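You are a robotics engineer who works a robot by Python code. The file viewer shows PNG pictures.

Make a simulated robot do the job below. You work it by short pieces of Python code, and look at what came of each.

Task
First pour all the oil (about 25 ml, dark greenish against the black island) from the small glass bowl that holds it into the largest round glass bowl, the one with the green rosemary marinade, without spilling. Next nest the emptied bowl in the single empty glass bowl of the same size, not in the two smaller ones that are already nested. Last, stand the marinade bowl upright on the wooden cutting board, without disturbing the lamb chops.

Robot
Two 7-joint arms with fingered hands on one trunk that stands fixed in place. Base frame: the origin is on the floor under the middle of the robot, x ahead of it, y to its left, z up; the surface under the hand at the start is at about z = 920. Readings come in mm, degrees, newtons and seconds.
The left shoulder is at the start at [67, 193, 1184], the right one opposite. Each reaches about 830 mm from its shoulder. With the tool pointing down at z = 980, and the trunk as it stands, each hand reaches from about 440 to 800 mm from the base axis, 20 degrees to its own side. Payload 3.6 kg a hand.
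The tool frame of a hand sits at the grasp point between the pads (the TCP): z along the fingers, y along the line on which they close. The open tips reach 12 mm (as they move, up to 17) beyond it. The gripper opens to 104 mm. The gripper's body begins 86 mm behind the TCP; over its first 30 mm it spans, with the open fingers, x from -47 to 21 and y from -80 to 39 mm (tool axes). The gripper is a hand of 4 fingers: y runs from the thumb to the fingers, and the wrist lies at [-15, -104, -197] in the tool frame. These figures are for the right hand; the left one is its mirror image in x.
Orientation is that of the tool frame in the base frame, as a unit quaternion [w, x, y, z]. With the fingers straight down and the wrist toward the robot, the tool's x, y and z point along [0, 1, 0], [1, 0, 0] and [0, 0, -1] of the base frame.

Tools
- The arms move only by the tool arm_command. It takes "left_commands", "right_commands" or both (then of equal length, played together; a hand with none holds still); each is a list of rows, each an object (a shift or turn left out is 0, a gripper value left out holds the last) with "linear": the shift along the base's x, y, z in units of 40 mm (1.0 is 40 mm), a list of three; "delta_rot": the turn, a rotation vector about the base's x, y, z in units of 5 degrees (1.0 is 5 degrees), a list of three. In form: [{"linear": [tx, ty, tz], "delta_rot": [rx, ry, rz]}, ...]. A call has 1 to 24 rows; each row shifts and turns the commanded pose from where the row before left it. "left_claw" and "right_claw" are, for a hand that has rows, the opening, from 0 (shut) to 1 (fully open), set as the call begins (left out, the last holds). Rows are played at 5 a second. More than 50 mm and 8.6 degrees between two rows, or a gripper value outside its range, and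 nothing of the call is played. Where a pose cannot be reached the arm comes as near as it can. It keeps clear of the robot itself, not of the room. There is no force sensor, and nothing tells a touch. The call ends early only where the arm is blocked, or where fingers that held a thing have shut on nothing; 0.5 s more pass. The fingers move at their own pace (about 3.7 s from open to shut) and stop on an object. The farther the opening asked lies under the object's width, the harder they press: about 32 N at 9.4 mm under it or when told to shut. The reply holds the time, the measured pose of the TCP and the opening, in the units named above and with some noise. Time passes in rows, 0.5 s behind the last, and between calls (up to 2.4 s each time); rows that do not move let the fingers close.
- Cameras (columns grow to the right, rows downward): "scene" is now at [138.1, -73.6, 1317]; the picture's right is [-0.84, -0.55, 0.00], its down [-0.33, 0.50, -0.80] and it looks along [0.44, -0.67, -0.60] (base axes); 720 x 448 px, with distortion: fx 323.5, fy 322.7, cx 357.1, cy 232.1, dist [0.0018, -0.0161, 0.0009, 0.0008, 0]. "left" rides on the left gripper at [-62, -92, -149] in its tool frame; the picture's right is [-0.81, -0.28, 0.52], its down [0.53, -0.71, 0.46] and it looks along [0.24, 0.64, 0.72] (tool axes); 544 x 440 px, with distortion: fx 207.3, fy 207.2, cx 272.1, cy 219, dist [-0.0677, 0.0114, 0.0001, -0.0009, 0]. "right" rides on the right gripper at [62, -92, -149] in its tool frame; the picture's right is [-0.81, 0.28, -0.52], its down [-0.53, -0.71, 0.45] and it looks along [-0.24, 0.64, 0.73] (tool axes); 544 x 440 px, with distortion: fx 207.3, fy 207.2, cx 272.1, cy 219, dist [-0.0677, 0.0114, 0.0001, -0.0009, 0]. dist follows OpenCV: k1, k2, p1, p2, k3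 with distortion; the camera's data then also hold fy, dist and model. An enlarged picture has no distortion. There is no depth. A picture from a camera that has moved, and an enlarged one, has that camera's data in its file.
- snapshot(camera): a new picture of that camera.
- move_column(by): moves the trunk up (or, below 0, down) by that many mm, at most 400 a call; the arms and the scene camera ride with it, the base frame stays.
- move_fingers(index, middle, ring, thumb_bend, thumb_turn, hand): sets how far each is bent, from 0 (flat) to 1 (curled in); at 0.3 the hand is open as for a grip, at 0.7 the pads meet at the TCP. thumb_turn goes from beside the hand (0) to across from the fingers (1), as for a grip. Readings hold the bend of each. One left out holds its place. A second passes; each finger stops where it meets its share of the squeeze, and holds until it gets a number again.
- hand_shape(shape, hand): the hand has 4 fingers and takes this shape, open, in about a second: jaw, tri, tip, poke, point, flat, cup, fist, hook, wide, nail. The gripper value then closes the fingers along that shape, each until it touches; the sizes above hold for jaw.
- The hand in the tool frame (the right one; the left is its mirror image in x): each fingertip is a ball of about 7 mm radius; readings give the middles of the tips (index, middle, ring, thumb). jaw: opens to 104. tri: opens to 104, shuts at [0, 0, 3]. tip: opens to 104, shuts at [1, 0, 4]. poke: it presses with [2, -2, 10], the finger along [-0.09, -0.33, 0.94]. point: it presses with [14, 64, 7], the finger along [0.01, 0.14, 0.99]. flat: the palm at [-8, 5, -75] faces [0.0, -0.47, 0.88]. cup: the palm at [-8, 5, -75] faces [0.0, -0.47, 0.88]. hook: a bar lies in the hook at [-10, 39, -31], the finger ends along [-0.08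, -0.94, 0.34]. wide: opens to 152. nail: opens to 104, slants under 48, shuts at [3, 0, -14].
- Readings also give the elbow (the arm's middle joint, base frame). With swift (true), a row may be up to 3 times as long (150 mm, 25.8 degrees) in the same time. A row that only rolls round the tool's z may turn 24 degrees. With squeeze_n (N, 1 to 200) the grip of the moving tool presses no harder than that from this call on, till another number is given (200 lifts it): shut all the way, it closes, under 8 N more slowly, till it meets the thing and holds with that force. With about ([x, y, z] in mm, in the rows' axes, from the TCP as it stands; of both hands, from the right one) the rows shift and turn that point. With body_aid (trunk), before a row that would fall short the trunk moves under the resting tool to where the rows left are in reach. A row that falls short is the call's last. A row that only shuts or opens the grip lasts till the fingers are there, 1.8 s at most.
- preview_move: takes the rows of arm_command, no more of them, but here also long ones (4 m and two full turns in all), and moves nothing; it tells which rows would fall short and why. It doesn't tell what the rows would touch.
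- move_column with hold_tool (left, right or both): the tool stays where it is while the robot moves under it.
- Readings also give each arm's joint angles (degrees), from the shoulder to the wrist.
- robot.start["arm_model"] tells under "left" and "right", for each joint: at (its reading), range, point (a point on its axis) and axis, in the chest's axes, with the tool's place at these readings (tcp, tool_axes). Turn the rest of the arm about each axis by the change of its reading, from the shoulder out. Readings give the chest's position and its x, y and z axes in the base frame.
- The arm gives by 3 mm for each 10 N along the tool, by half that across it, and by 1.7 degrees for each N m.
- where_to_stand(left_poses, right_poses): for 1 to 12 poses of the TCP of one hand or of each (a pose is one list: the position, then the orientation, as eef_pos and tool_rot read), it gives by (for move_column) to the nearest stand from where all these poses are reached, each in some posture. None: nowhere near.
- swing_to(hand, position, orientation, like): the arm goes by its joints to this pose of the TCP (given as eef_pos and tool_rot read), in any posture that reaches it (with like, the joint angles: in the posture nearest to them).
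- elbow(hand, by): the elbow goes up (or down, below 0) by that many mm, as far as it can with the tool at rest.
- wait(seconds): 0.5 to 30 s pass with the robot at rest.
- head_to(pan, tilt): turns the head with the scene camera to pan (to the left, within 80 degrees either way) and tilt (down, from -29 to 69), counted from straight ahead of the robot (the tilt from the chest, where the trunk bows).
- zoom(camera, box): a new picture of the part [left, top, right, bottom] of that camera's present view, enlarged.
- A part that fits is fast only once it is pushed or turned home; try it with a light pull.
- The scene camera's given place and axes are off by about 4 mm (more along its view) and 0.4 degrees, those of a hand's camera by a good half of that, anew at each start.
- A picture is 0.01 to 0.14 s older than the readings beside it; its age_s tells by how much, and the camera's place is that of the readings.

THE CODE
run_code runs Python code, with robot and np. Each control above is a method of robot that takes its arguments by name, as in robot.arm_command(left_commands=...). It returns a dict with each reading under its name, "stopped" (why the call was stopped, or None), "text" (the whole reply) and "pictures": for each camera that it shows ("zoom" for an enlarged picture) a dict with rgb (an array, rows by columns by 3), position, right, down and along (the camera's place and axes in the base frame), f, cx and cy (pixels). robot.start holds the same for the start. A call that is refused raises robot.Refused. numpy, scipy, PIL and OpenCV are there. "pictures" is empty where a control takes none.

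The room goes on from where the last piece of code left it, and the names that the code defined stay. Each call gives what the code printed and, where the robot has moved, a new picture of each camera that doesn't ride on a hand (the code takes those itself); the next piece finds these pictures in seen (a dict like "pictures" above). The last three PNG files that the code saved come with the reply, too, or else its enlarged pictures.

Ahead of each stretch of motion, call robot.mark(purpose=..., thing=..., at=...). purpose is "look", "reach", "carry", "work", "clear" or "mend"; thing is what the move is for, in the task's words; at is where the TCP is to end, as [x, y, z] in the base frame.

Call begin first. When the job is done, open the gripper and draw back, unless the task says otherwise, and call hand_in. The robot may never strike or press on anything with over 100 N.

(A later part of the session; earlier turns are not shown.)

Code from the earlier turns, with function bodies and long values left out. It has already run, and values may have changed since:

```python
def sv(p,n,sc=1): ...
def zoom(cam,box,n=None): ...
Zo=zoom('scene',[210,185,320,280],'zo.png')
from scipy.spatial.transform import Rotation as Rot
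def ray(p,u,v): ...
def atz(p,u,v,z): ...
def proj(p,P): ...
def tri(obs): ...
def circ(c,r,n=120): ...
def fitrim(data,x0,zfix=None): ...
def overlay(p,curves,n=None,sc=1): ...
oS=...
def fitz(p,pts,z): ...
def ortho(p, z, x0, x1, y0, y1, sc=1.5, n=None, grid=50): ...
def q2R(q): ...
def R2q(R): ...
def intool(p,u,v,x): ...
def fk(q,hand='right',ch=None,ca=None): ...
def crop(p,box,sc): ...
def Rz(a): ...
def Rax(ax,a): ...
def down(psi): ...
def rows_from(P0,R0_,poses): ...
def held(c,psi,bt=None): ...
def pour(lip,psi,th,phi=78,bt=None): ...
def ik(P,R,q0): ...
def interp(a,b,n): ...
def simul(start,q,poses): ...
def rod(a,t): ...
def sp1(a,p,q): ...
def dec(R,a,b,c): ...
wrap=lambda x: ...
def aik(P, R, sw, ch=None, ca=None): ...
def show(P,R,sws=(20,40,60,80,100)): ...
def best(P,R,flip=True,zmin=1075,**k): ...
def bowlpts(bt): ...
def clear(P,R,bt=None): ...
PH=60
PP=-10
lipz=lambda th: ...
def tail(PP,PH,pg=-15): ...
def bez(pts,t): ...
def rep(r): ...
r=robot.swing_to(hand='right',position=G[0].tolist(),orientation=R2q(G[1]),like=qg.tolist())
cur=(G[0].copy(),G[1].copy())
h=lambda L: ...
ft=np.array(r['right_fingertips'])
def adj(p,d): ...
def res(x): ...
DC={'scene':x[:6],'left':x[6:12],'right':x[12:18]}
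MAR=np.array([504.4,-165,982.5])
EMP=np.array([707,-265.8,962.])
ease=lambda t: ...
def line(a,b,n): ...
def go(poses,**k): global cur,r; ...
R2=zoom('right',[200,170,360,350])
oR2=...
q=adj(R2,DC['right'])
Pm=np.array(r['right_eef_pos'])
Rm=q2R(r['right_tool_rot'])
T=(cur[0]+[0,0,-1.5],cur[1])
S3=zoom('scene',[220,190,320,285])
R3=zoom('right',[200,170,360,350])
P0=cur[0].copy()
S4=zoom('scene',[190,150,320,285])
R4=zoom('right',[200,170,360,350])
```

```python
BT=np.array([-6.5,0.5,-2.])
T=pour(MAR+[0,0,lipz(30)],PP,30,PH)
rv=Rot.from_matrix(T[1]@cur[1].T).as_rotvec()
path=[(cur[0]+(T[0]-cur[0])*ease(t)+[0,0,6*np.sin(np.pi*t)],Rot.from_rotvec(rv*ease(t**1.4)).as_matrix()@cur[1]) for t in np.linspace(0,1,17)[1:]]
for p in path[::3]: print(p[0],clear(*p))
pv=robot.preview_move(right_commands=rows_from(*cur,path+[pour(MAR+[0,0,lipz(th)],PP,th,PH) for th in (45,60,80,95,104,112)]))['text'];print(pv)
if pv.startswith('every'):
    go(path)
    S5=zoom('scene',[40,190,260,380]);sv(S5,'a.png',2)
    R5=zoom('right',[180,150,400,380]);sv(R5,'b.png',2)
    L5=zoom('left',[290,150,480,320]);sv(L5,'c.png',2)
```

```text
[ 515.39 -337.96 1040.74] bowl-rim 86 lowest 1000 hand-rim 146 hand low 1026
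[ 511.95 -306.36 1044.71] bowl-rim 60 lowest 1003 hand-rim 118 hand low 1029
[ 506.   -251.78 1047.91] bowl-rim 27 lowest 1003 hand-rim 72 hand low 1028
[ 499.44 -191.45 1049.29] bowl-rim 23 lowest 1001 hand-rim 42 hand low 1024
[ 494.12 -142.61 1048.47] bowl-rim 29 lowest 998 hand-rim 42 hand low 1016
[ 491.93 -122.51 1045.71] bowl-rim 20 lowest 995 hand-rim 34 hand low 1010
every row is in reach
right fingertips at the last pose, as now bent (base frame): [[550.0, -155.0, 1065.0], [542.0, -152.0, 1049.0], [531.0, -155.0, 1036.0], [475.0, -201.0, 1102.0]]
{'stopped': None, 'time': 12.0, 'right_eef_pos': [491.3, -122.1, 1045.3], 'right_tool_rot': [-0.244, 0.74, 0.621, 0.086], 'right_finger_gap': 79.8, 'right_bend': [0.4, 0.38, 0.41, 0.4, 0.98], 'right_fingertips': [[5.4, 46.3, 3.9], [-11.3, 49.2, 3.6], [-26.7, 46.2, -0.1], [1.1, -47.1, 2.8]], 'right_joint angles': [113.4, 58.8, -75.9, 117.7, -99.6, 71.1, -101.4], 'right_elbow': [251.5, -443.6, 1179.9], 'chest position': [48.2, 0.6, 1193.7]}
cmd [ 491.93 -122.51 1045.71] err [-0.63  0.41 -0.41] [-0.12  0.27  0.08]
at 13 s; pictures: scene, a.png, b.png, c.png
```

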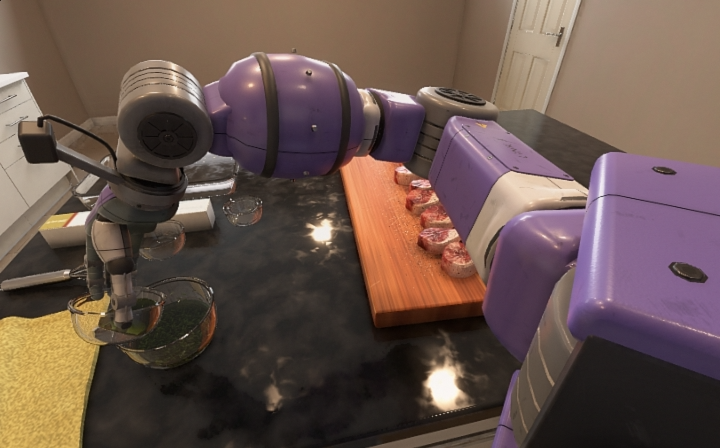

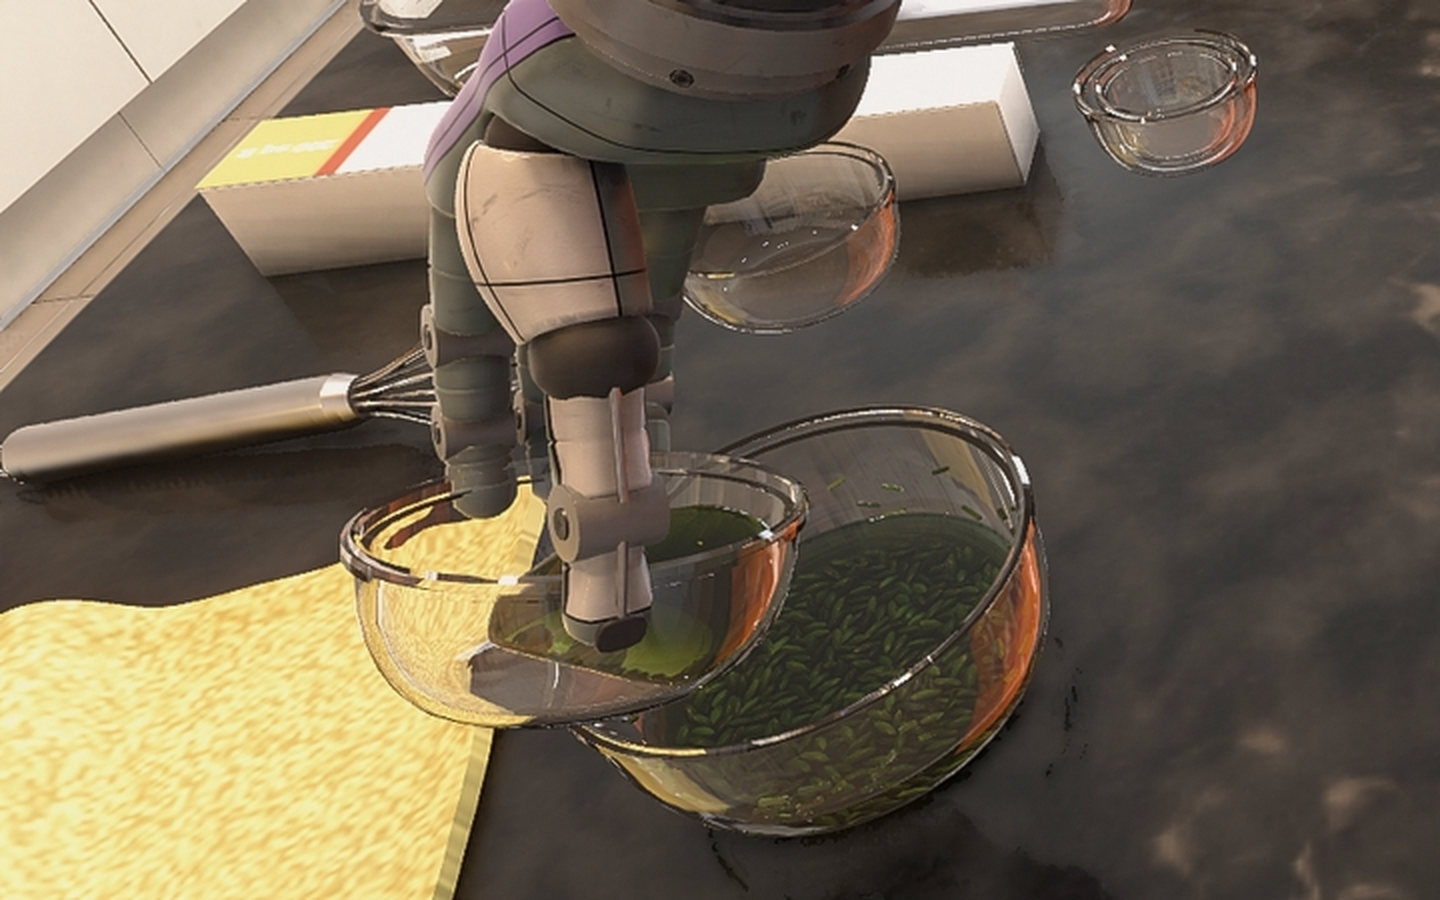

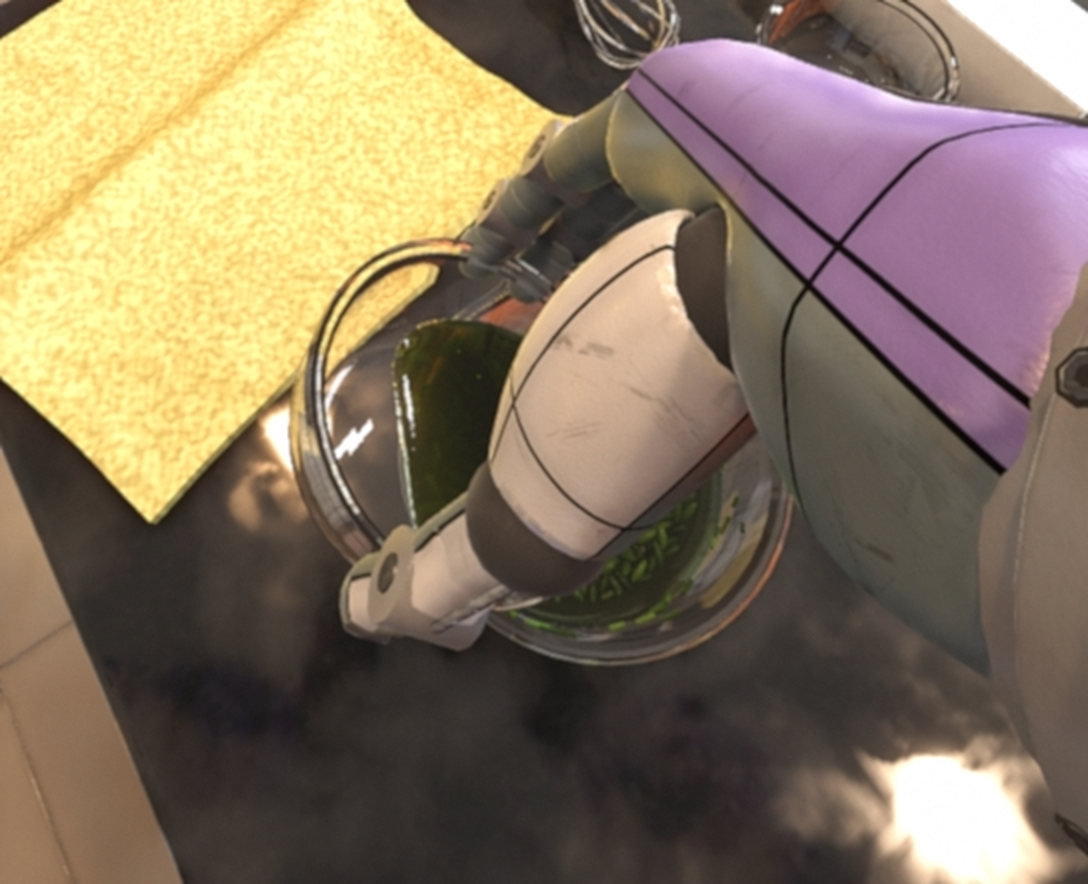

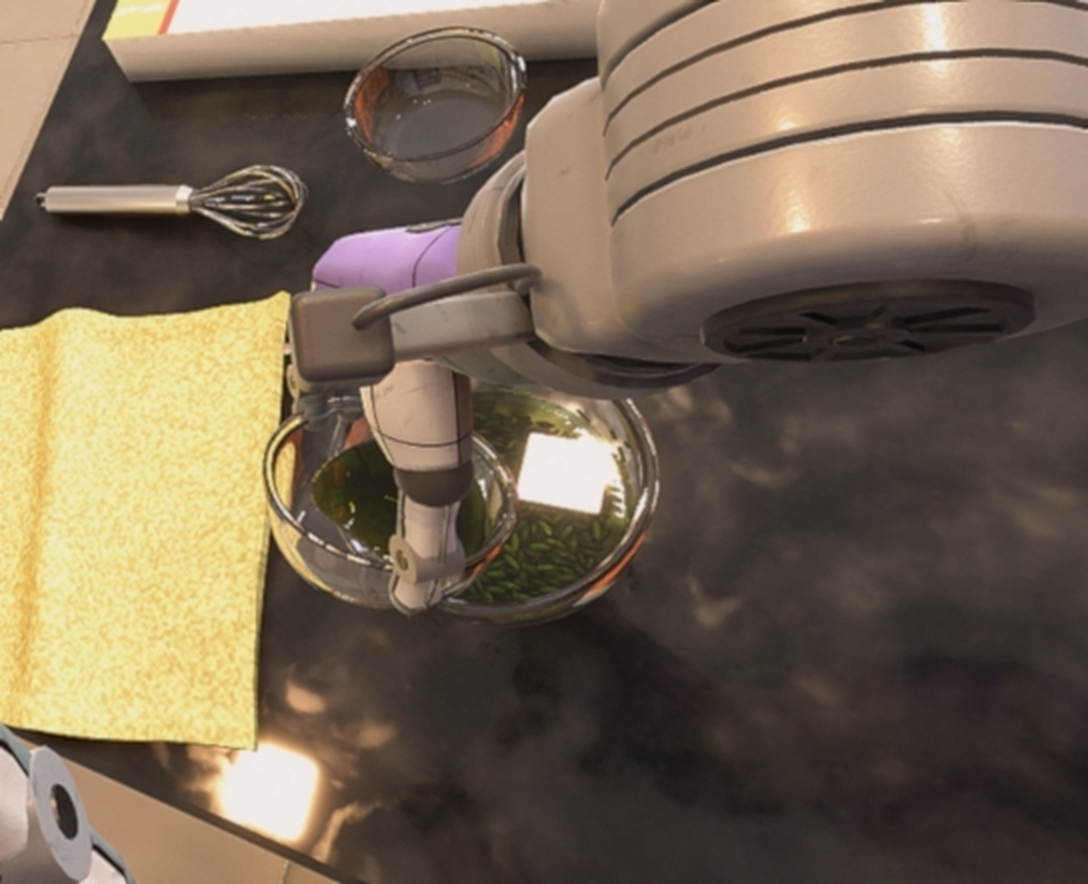

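```python
def meas(): return np.array(r['right_eef_pos']),q2R(r['right_tool_rot'])
def pred():
    P,R=meas();c=circ(BT,45.4,50)@R.T+P;lip=c[c[:,2].argmin()]
    return [c,np.linspace(lip,[lip[0],lip[1],942],14),circ(MAR,63,50)]
overlay(adj(S5,DC['scene']),pred(),'a.png',2);overlay(adj(R5,DC['right']),pred(),'b.png',2);overlay(adj(L5,DC['left']),pred(),'c.png',2)
```

```text
at 13 s; pictures: a.png, b.png, c.png
```

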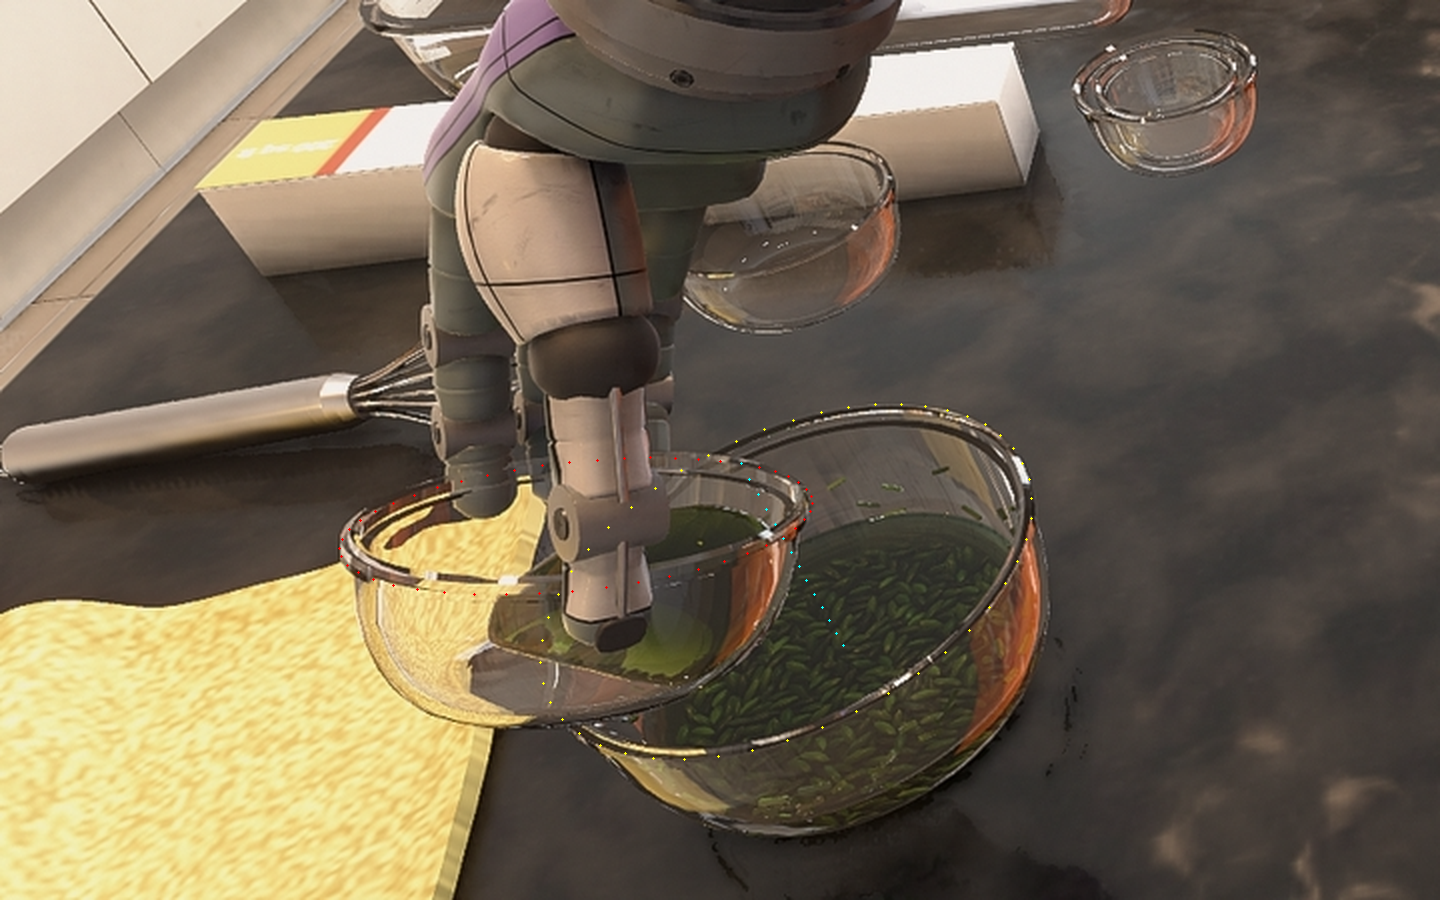

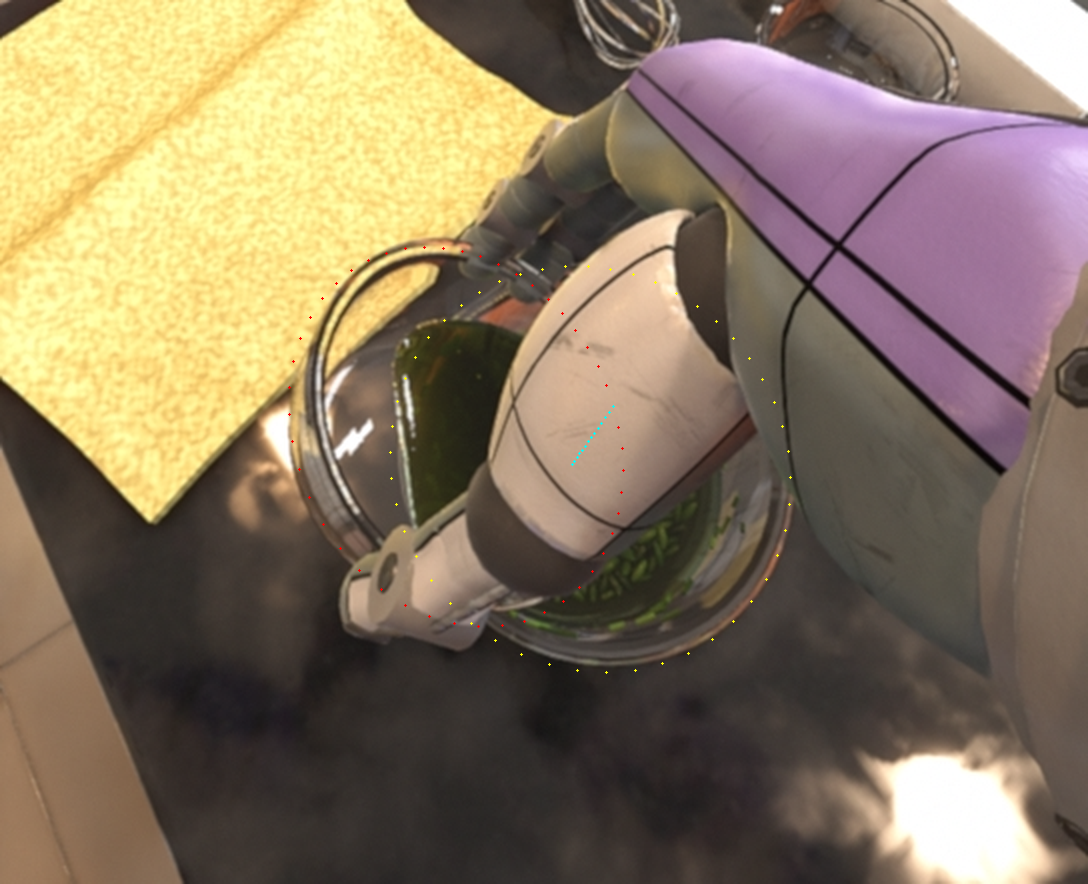

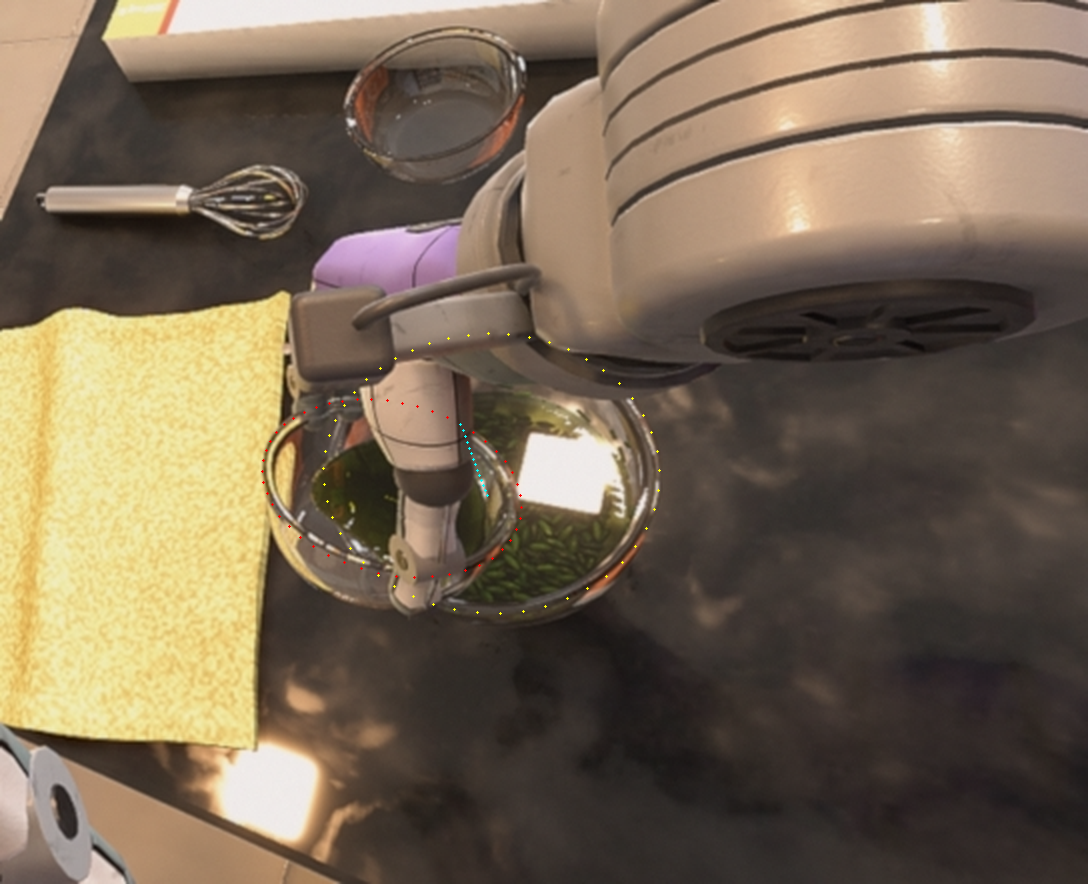

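```python
pp=lambda th:pour(MAR+[0,0,lipz(th)],PP,th,PH)
robot.mark(purpose='work',thing='pour the oil into the marinade bowl',at=pp(105)[0].tolist())
ths=np.r_[31.5,34,37,40,np.linspace(42,72,20)]
go([pp(t) for t in ths])
S6=zoom('scene',[60,220,260,380]);overlay(adj(S6,DC['scene']),pred()[:1],'a.png',2)
R6=zoom('right',[180,150,400,380]);sv(R6,'b.png',2)
L6=zoom('left',[320,180,450,300]);sv(L6,'c.png',2)
```

```text
{'stopped': None, 'time': 17.8, 'right_eef_pos': [502.1, -148.1, 1050.8], 'right_tool_rot': [-0.553, 0.62, 0.52, 0.199], 'right_finger_gap': 81.6, 'right_bend': [0.4, 0.38, 0.41, 0.39, 0.98], 'right_fingertips': [[5.4, 46.3, 3.9], [-11.3, 49.2, 3.6], [-26.7, 46.2, -0.1], [0.3, -48.3, 2.9]], 'right_joint angles': [92.3, 66.4, -64.9, 99.5, -54.9, 53.4, -132.0], 'right_elbow': [209.3, -468.1, 1133.5], 'chest position': [48.1, 0.5, 1193.7]}
cmd [ 501.12 -147.77 1050.32] err [ 0.98 -0.33  0.48] [-0.09  0.19  0.13]
at 21 s; pictures: scene, a.png, b.png, c.png
```

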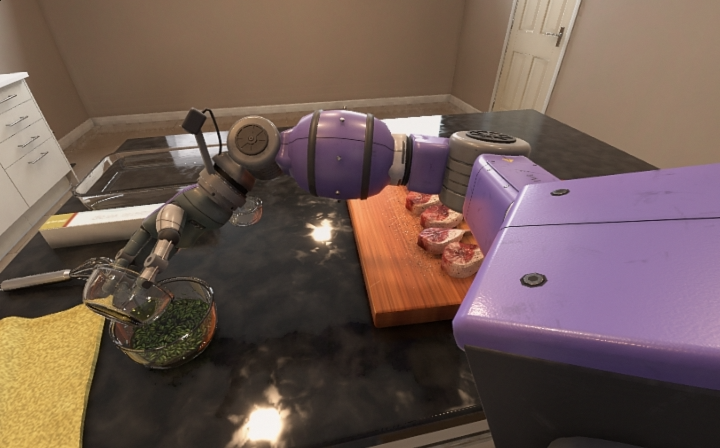

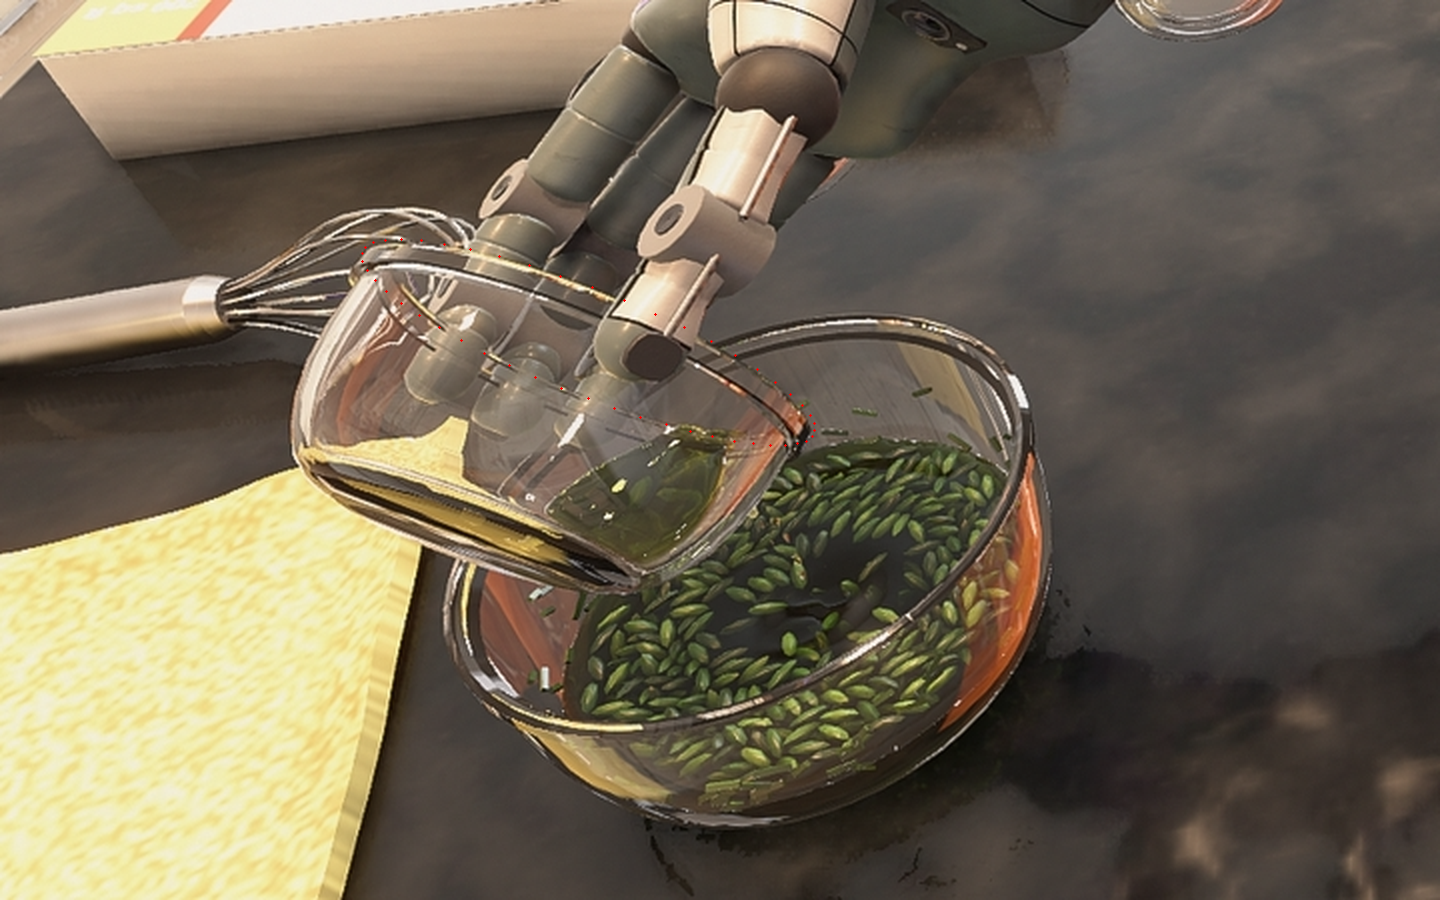

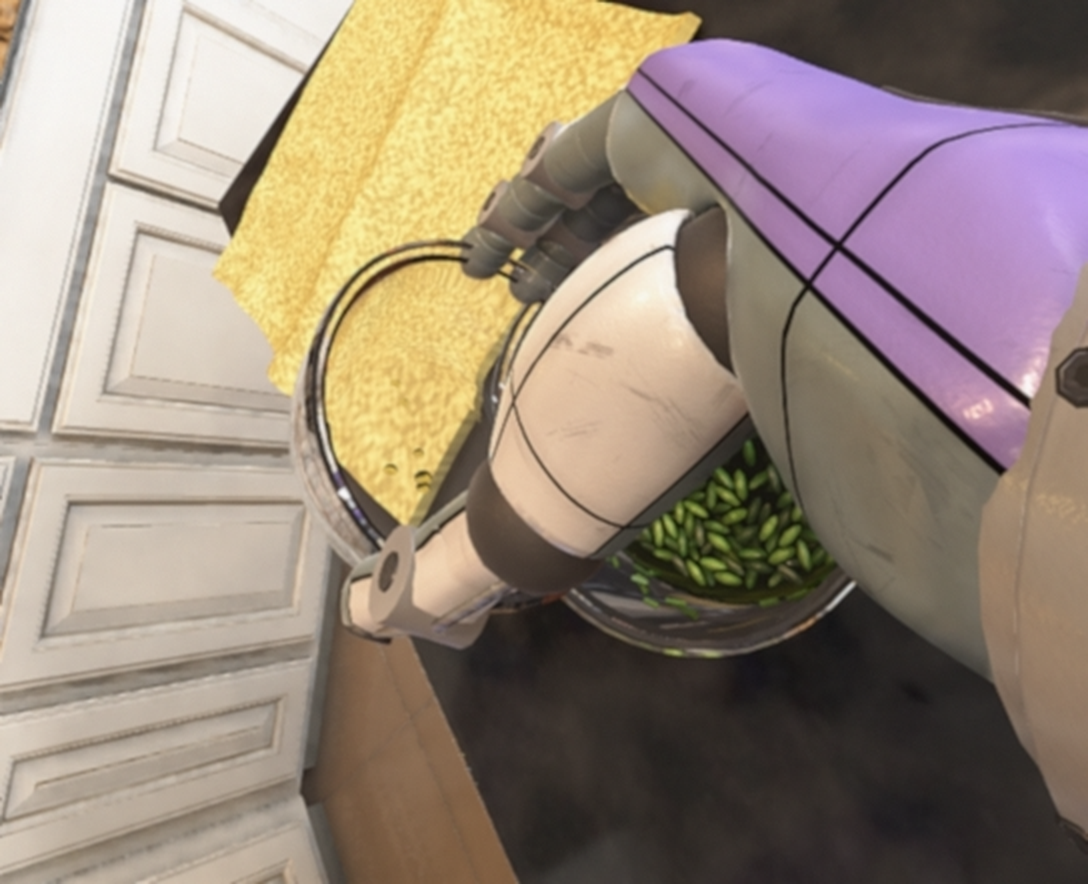

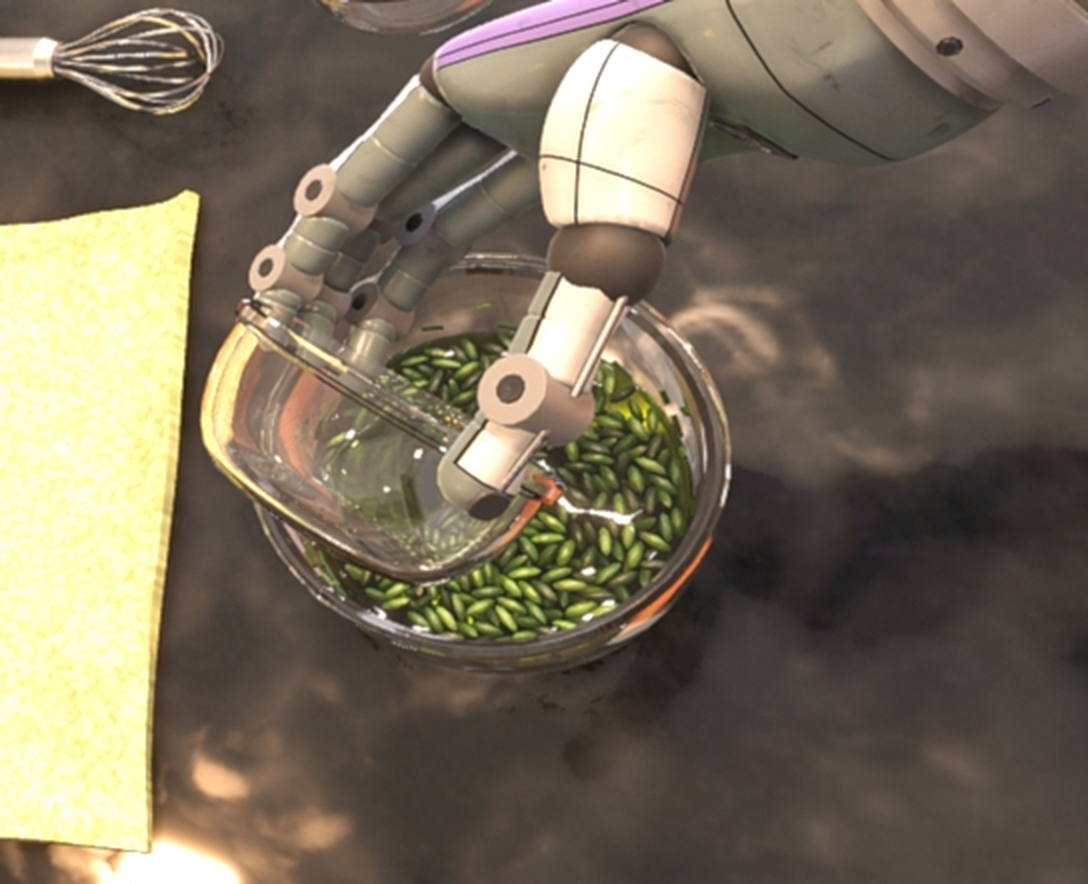

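```python
ths=np.r_[np.linspace(73.5,106,17),107.5,108,108,108,108,108,108]
for t in (90,100,108): print(clear(*pp(t)))
go([pp(t) for t in ths])
S7=zoom('scene',[60,220,260,380]);overlay(adj(S7,DC['scene']),pred()[:1],'a.png',2)
R7=zoom('right',[180,150,400,380]);sv(R7,'b.png',2)
L7=zoom('left',[320,180,450,300]);sv(L7,'c.png',2)
```

```text
bowl-rim 45 lowest 1010 hand-rim 18 hand low 1000
bowl-rim 56 lowest 1019 hand-rim 15 hand low 995
bowl-rim 62 lowest 1027 hand-rim 14 hand low 991
{'stopped': None, 'time': 28.0, 'right_eef_pos': [510.5, -177.5, 1076.5], 'right_tool_rot': [0.761, -0.45, -0.378, -0.275], 'right_finger_gap': 81.6, 'right_bend': [0.4, 0.38, 0.41, 0.39, 0.99], 'right_fingertips': [[5.4, 46.3, 3.9], [-11.7, 47.7, 3.7], [-26.7, 46.2, -0.1], [0.3, -48.3, 2.9]], 'right_joint angles': [75.6, 61.5, -55.3, 83.5, -18.0, 61.7, -149.6], 'right_elbow': [206.0, -453.3, 1084.5], 'chest position': [48.1, 0.5, 1193.6]}
cmd [ 511.67 -176.73 1076.32] err [-1.17 -0.77  0.18] [-0.02  0.1   0.19]
at 28 s; pictures: scene, a.png, b.png, c.png
```

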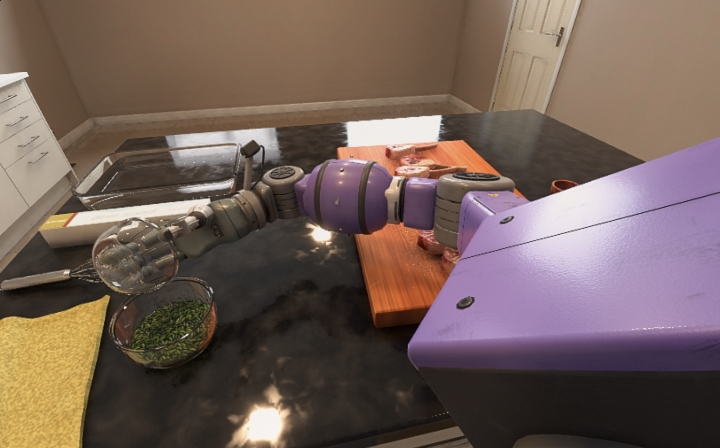

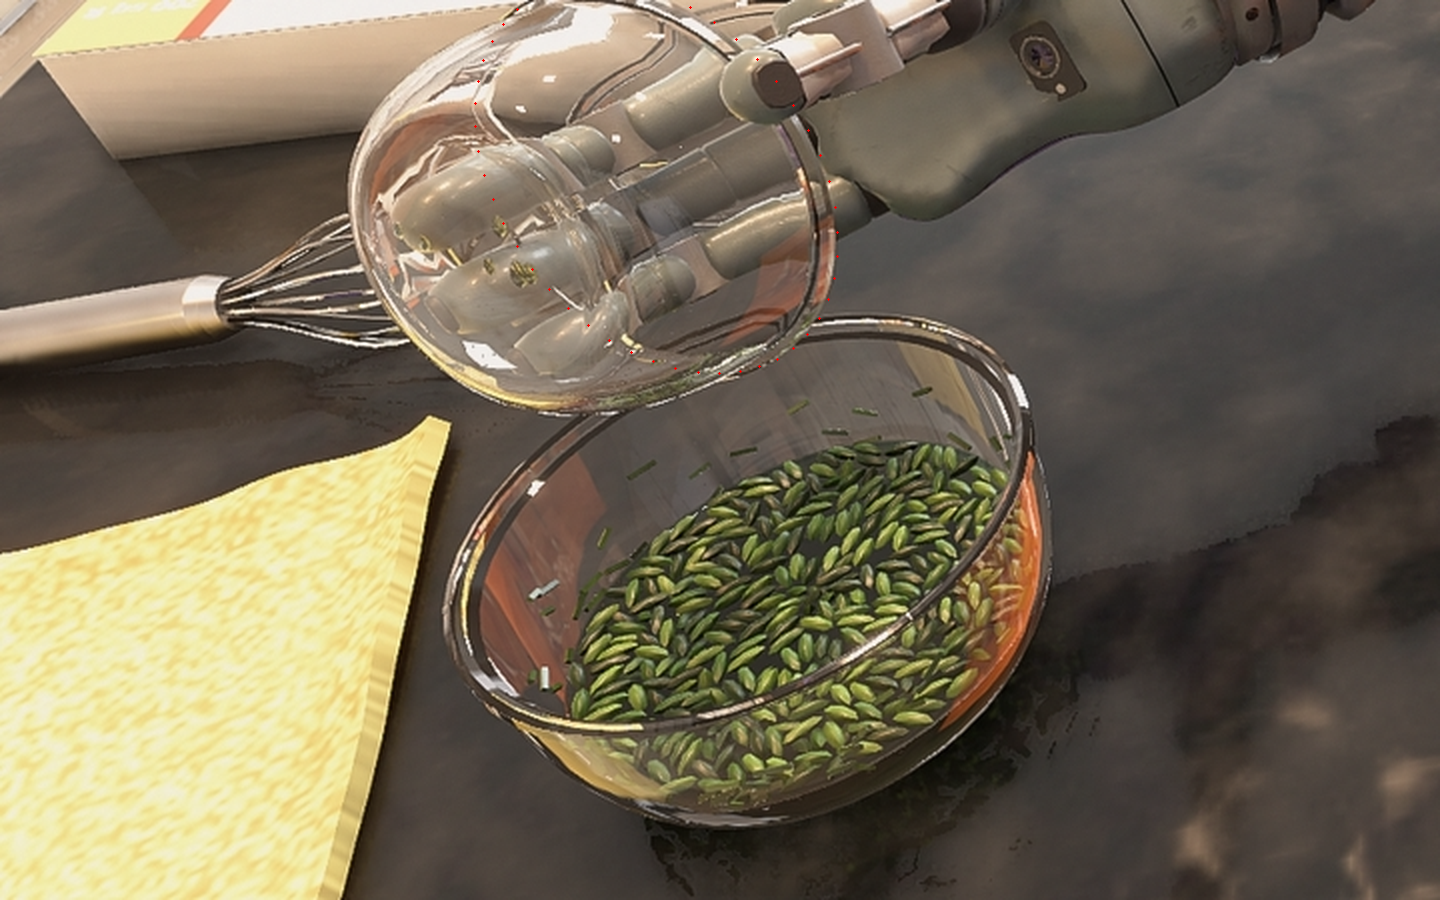

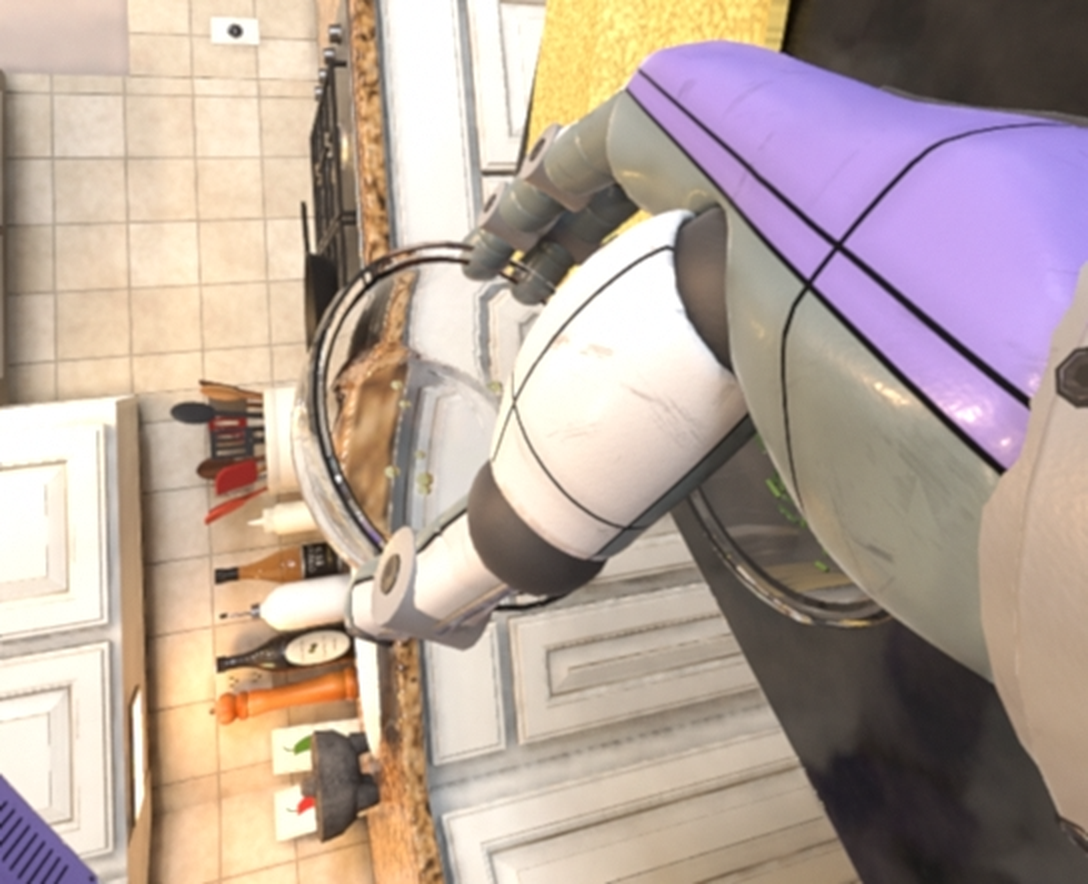

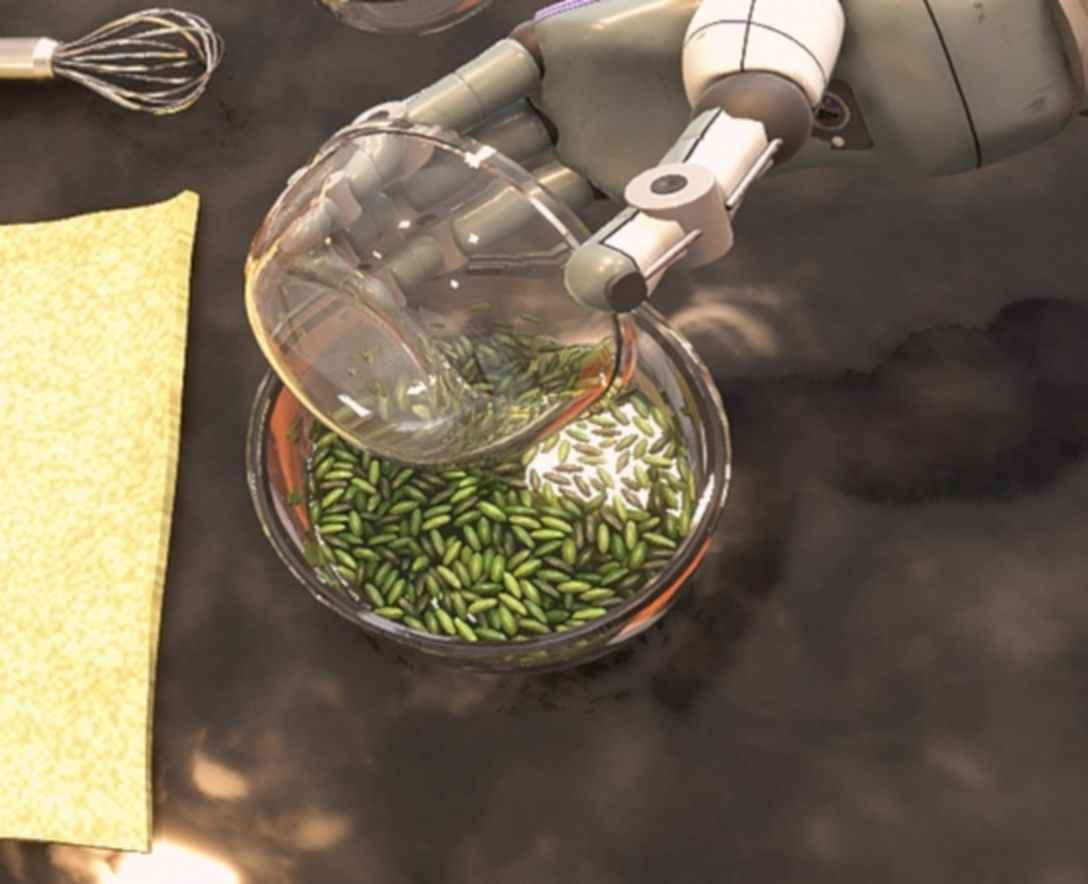

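```python
sv(zoom('scene',[100,255,215,330]),'c.png',2)
PN=3
T=held(EMP+[0,0,62],PN)
# one flowing path: right the bowl about its lip, then swing on to the empty bowl
dT=np.array([-np.sin(np.radians(PH)),np.cos(np.radians(PH)),0])
lipT=T[0]+T[1]@(BT+44*dT);lip0=MAR+[0,0,lipz(108)]
path=[]
for t in np.linspace(0,1,25)[1:]:
    th=108*(1-ease(min(1,t/0.92)));u=ease(np.clip((t-0.33)/0.67,0,1))
    path.append(pour(bez([lip0,(lip0+lipT)/2+[30,0,45],lipT],u),PP+(PN-PP)*u,th,PH))
for p in path[::2]: print(p[0],clear(*p))
pv=robot.preview_move(right_commands=rows_from(*cur,path))['text'];print(pv)
print(robot.preview_move(right_commands=rows_from(*cur,path[1::2]+[held(EMP+[0,0,8],PN)]))['text'])
if pv.startswith('every'):
    robot.mark(purpose='carry',thing='emptied bowl into the single empty glass bowl',at=held(EMP+[0,0,18],PN)[0].tolist())
    go(path)
    S8=zoom('scene',[95,175,215,275]);overlay(adj(S8,DC['scene']),[pred()[0],circ(EMP,45.3,50)],'a.png',2)
    R8=zoom('right',[185,170,360,350]);overlay(adj(R8,DC['right']),[pred()[0],circ(EMP,45.3,50)],'b.png',2)
```

```text
[ 511.48 -176.22 1076.47] bowl-rim 62 lowest 1027 hand-rim 15 hand low 992
[ 510.09 -172.4  1077.39] bowl-rim 63 lowest 1027 hand-rim 21 hand low 1000
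[ 507.52 -165.34 1078.16] bowl-rim 61 lowest 1027 hand-rim 31 hand low 1012
[ 504.09 -155.91 1077.43] bowl-rim 55 lowest 1027 hand-rim 44 hand low 1022
[ 503.88 -147.12 1075.14] bowl-rim 49 lowest 1023 hand-rim 46 hand low 1021
[ 522.85 -148.55 1075.  ] bowl-rim 47 lowest 1022 hand-rim 44 hand low 1026
[ 555.85 -159.99 1073.87] bowl-rim 39 lowest 1021 hand-rim 57 hand low 1032
[ 595.02 -179.12 1068.52] bowl-rim 43 lowest 1018 hand-rim 91 hand low 1036
[ 633.75 -202.65 1057.95] bowl-rim 59 lowest 1011 hand-rim 131 hand low 1034
[ 667.01 -226.48 1043.9 ] bowl-rim 84 lowest 1000 hand-rim 165 hand low 1025
[ 691.32 -246.22 1030.52] bowl-rim 109 lowest 989 hand-rim 180 hand low 1015
[ 704.41 -257.74 1023.04] bowl-rim 124 lowest 982 hand-rim 181 hand low 1008
every row is in reach
right fingertips at the last pose, as now bent (base frame): [[752.0, -252.0, 1018.0], [755.0, -270.0, 1018.0], [753.0, -285.0, 1022.0], [658.0, -263.0, 1019.0]]
every row is in reach
right fingertips at the last pose, as now bent (base frame): [[752.0, -252.0, 964.0], [754.0, -269.0, 964.0], [753.0, -284.0, 968.0], [658.0, -263.0, 965.0]]
{'stopped': None, 'time': 33.5, 'right_eef_pos': [705.9, -259.7, 1023.2], 'right_tool_rot': [-0.001, 0.689, 0.725, 0.0], 'right_finger_gap': 81.1, 'right_bend': [0.4, 0.38, 0.41, 0.39, 0.99], 'right_fingertips': [[5.4, 46.3, 3.9], [-10.9, 47.7, 4.3], [-27.8, 44.8, -0.3], [0.3, -48.3, 2.9]], 'right_joint angles': [116.3, 38.8, -82.0, 62.2, -107.5, 62.2, -157.0], 'right_elbow': [327.0, -367.1, 1187.4], 'chest position': [49.6, 0.2, 1193.9]}
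cmd [ 706.16 -259.34 1022.  ] err [-0.26 -0.36  1.2 ] [ 0.08  0.08 -0.08]
at 34 s; pictures: scene, c.png, a.png, b.png
```

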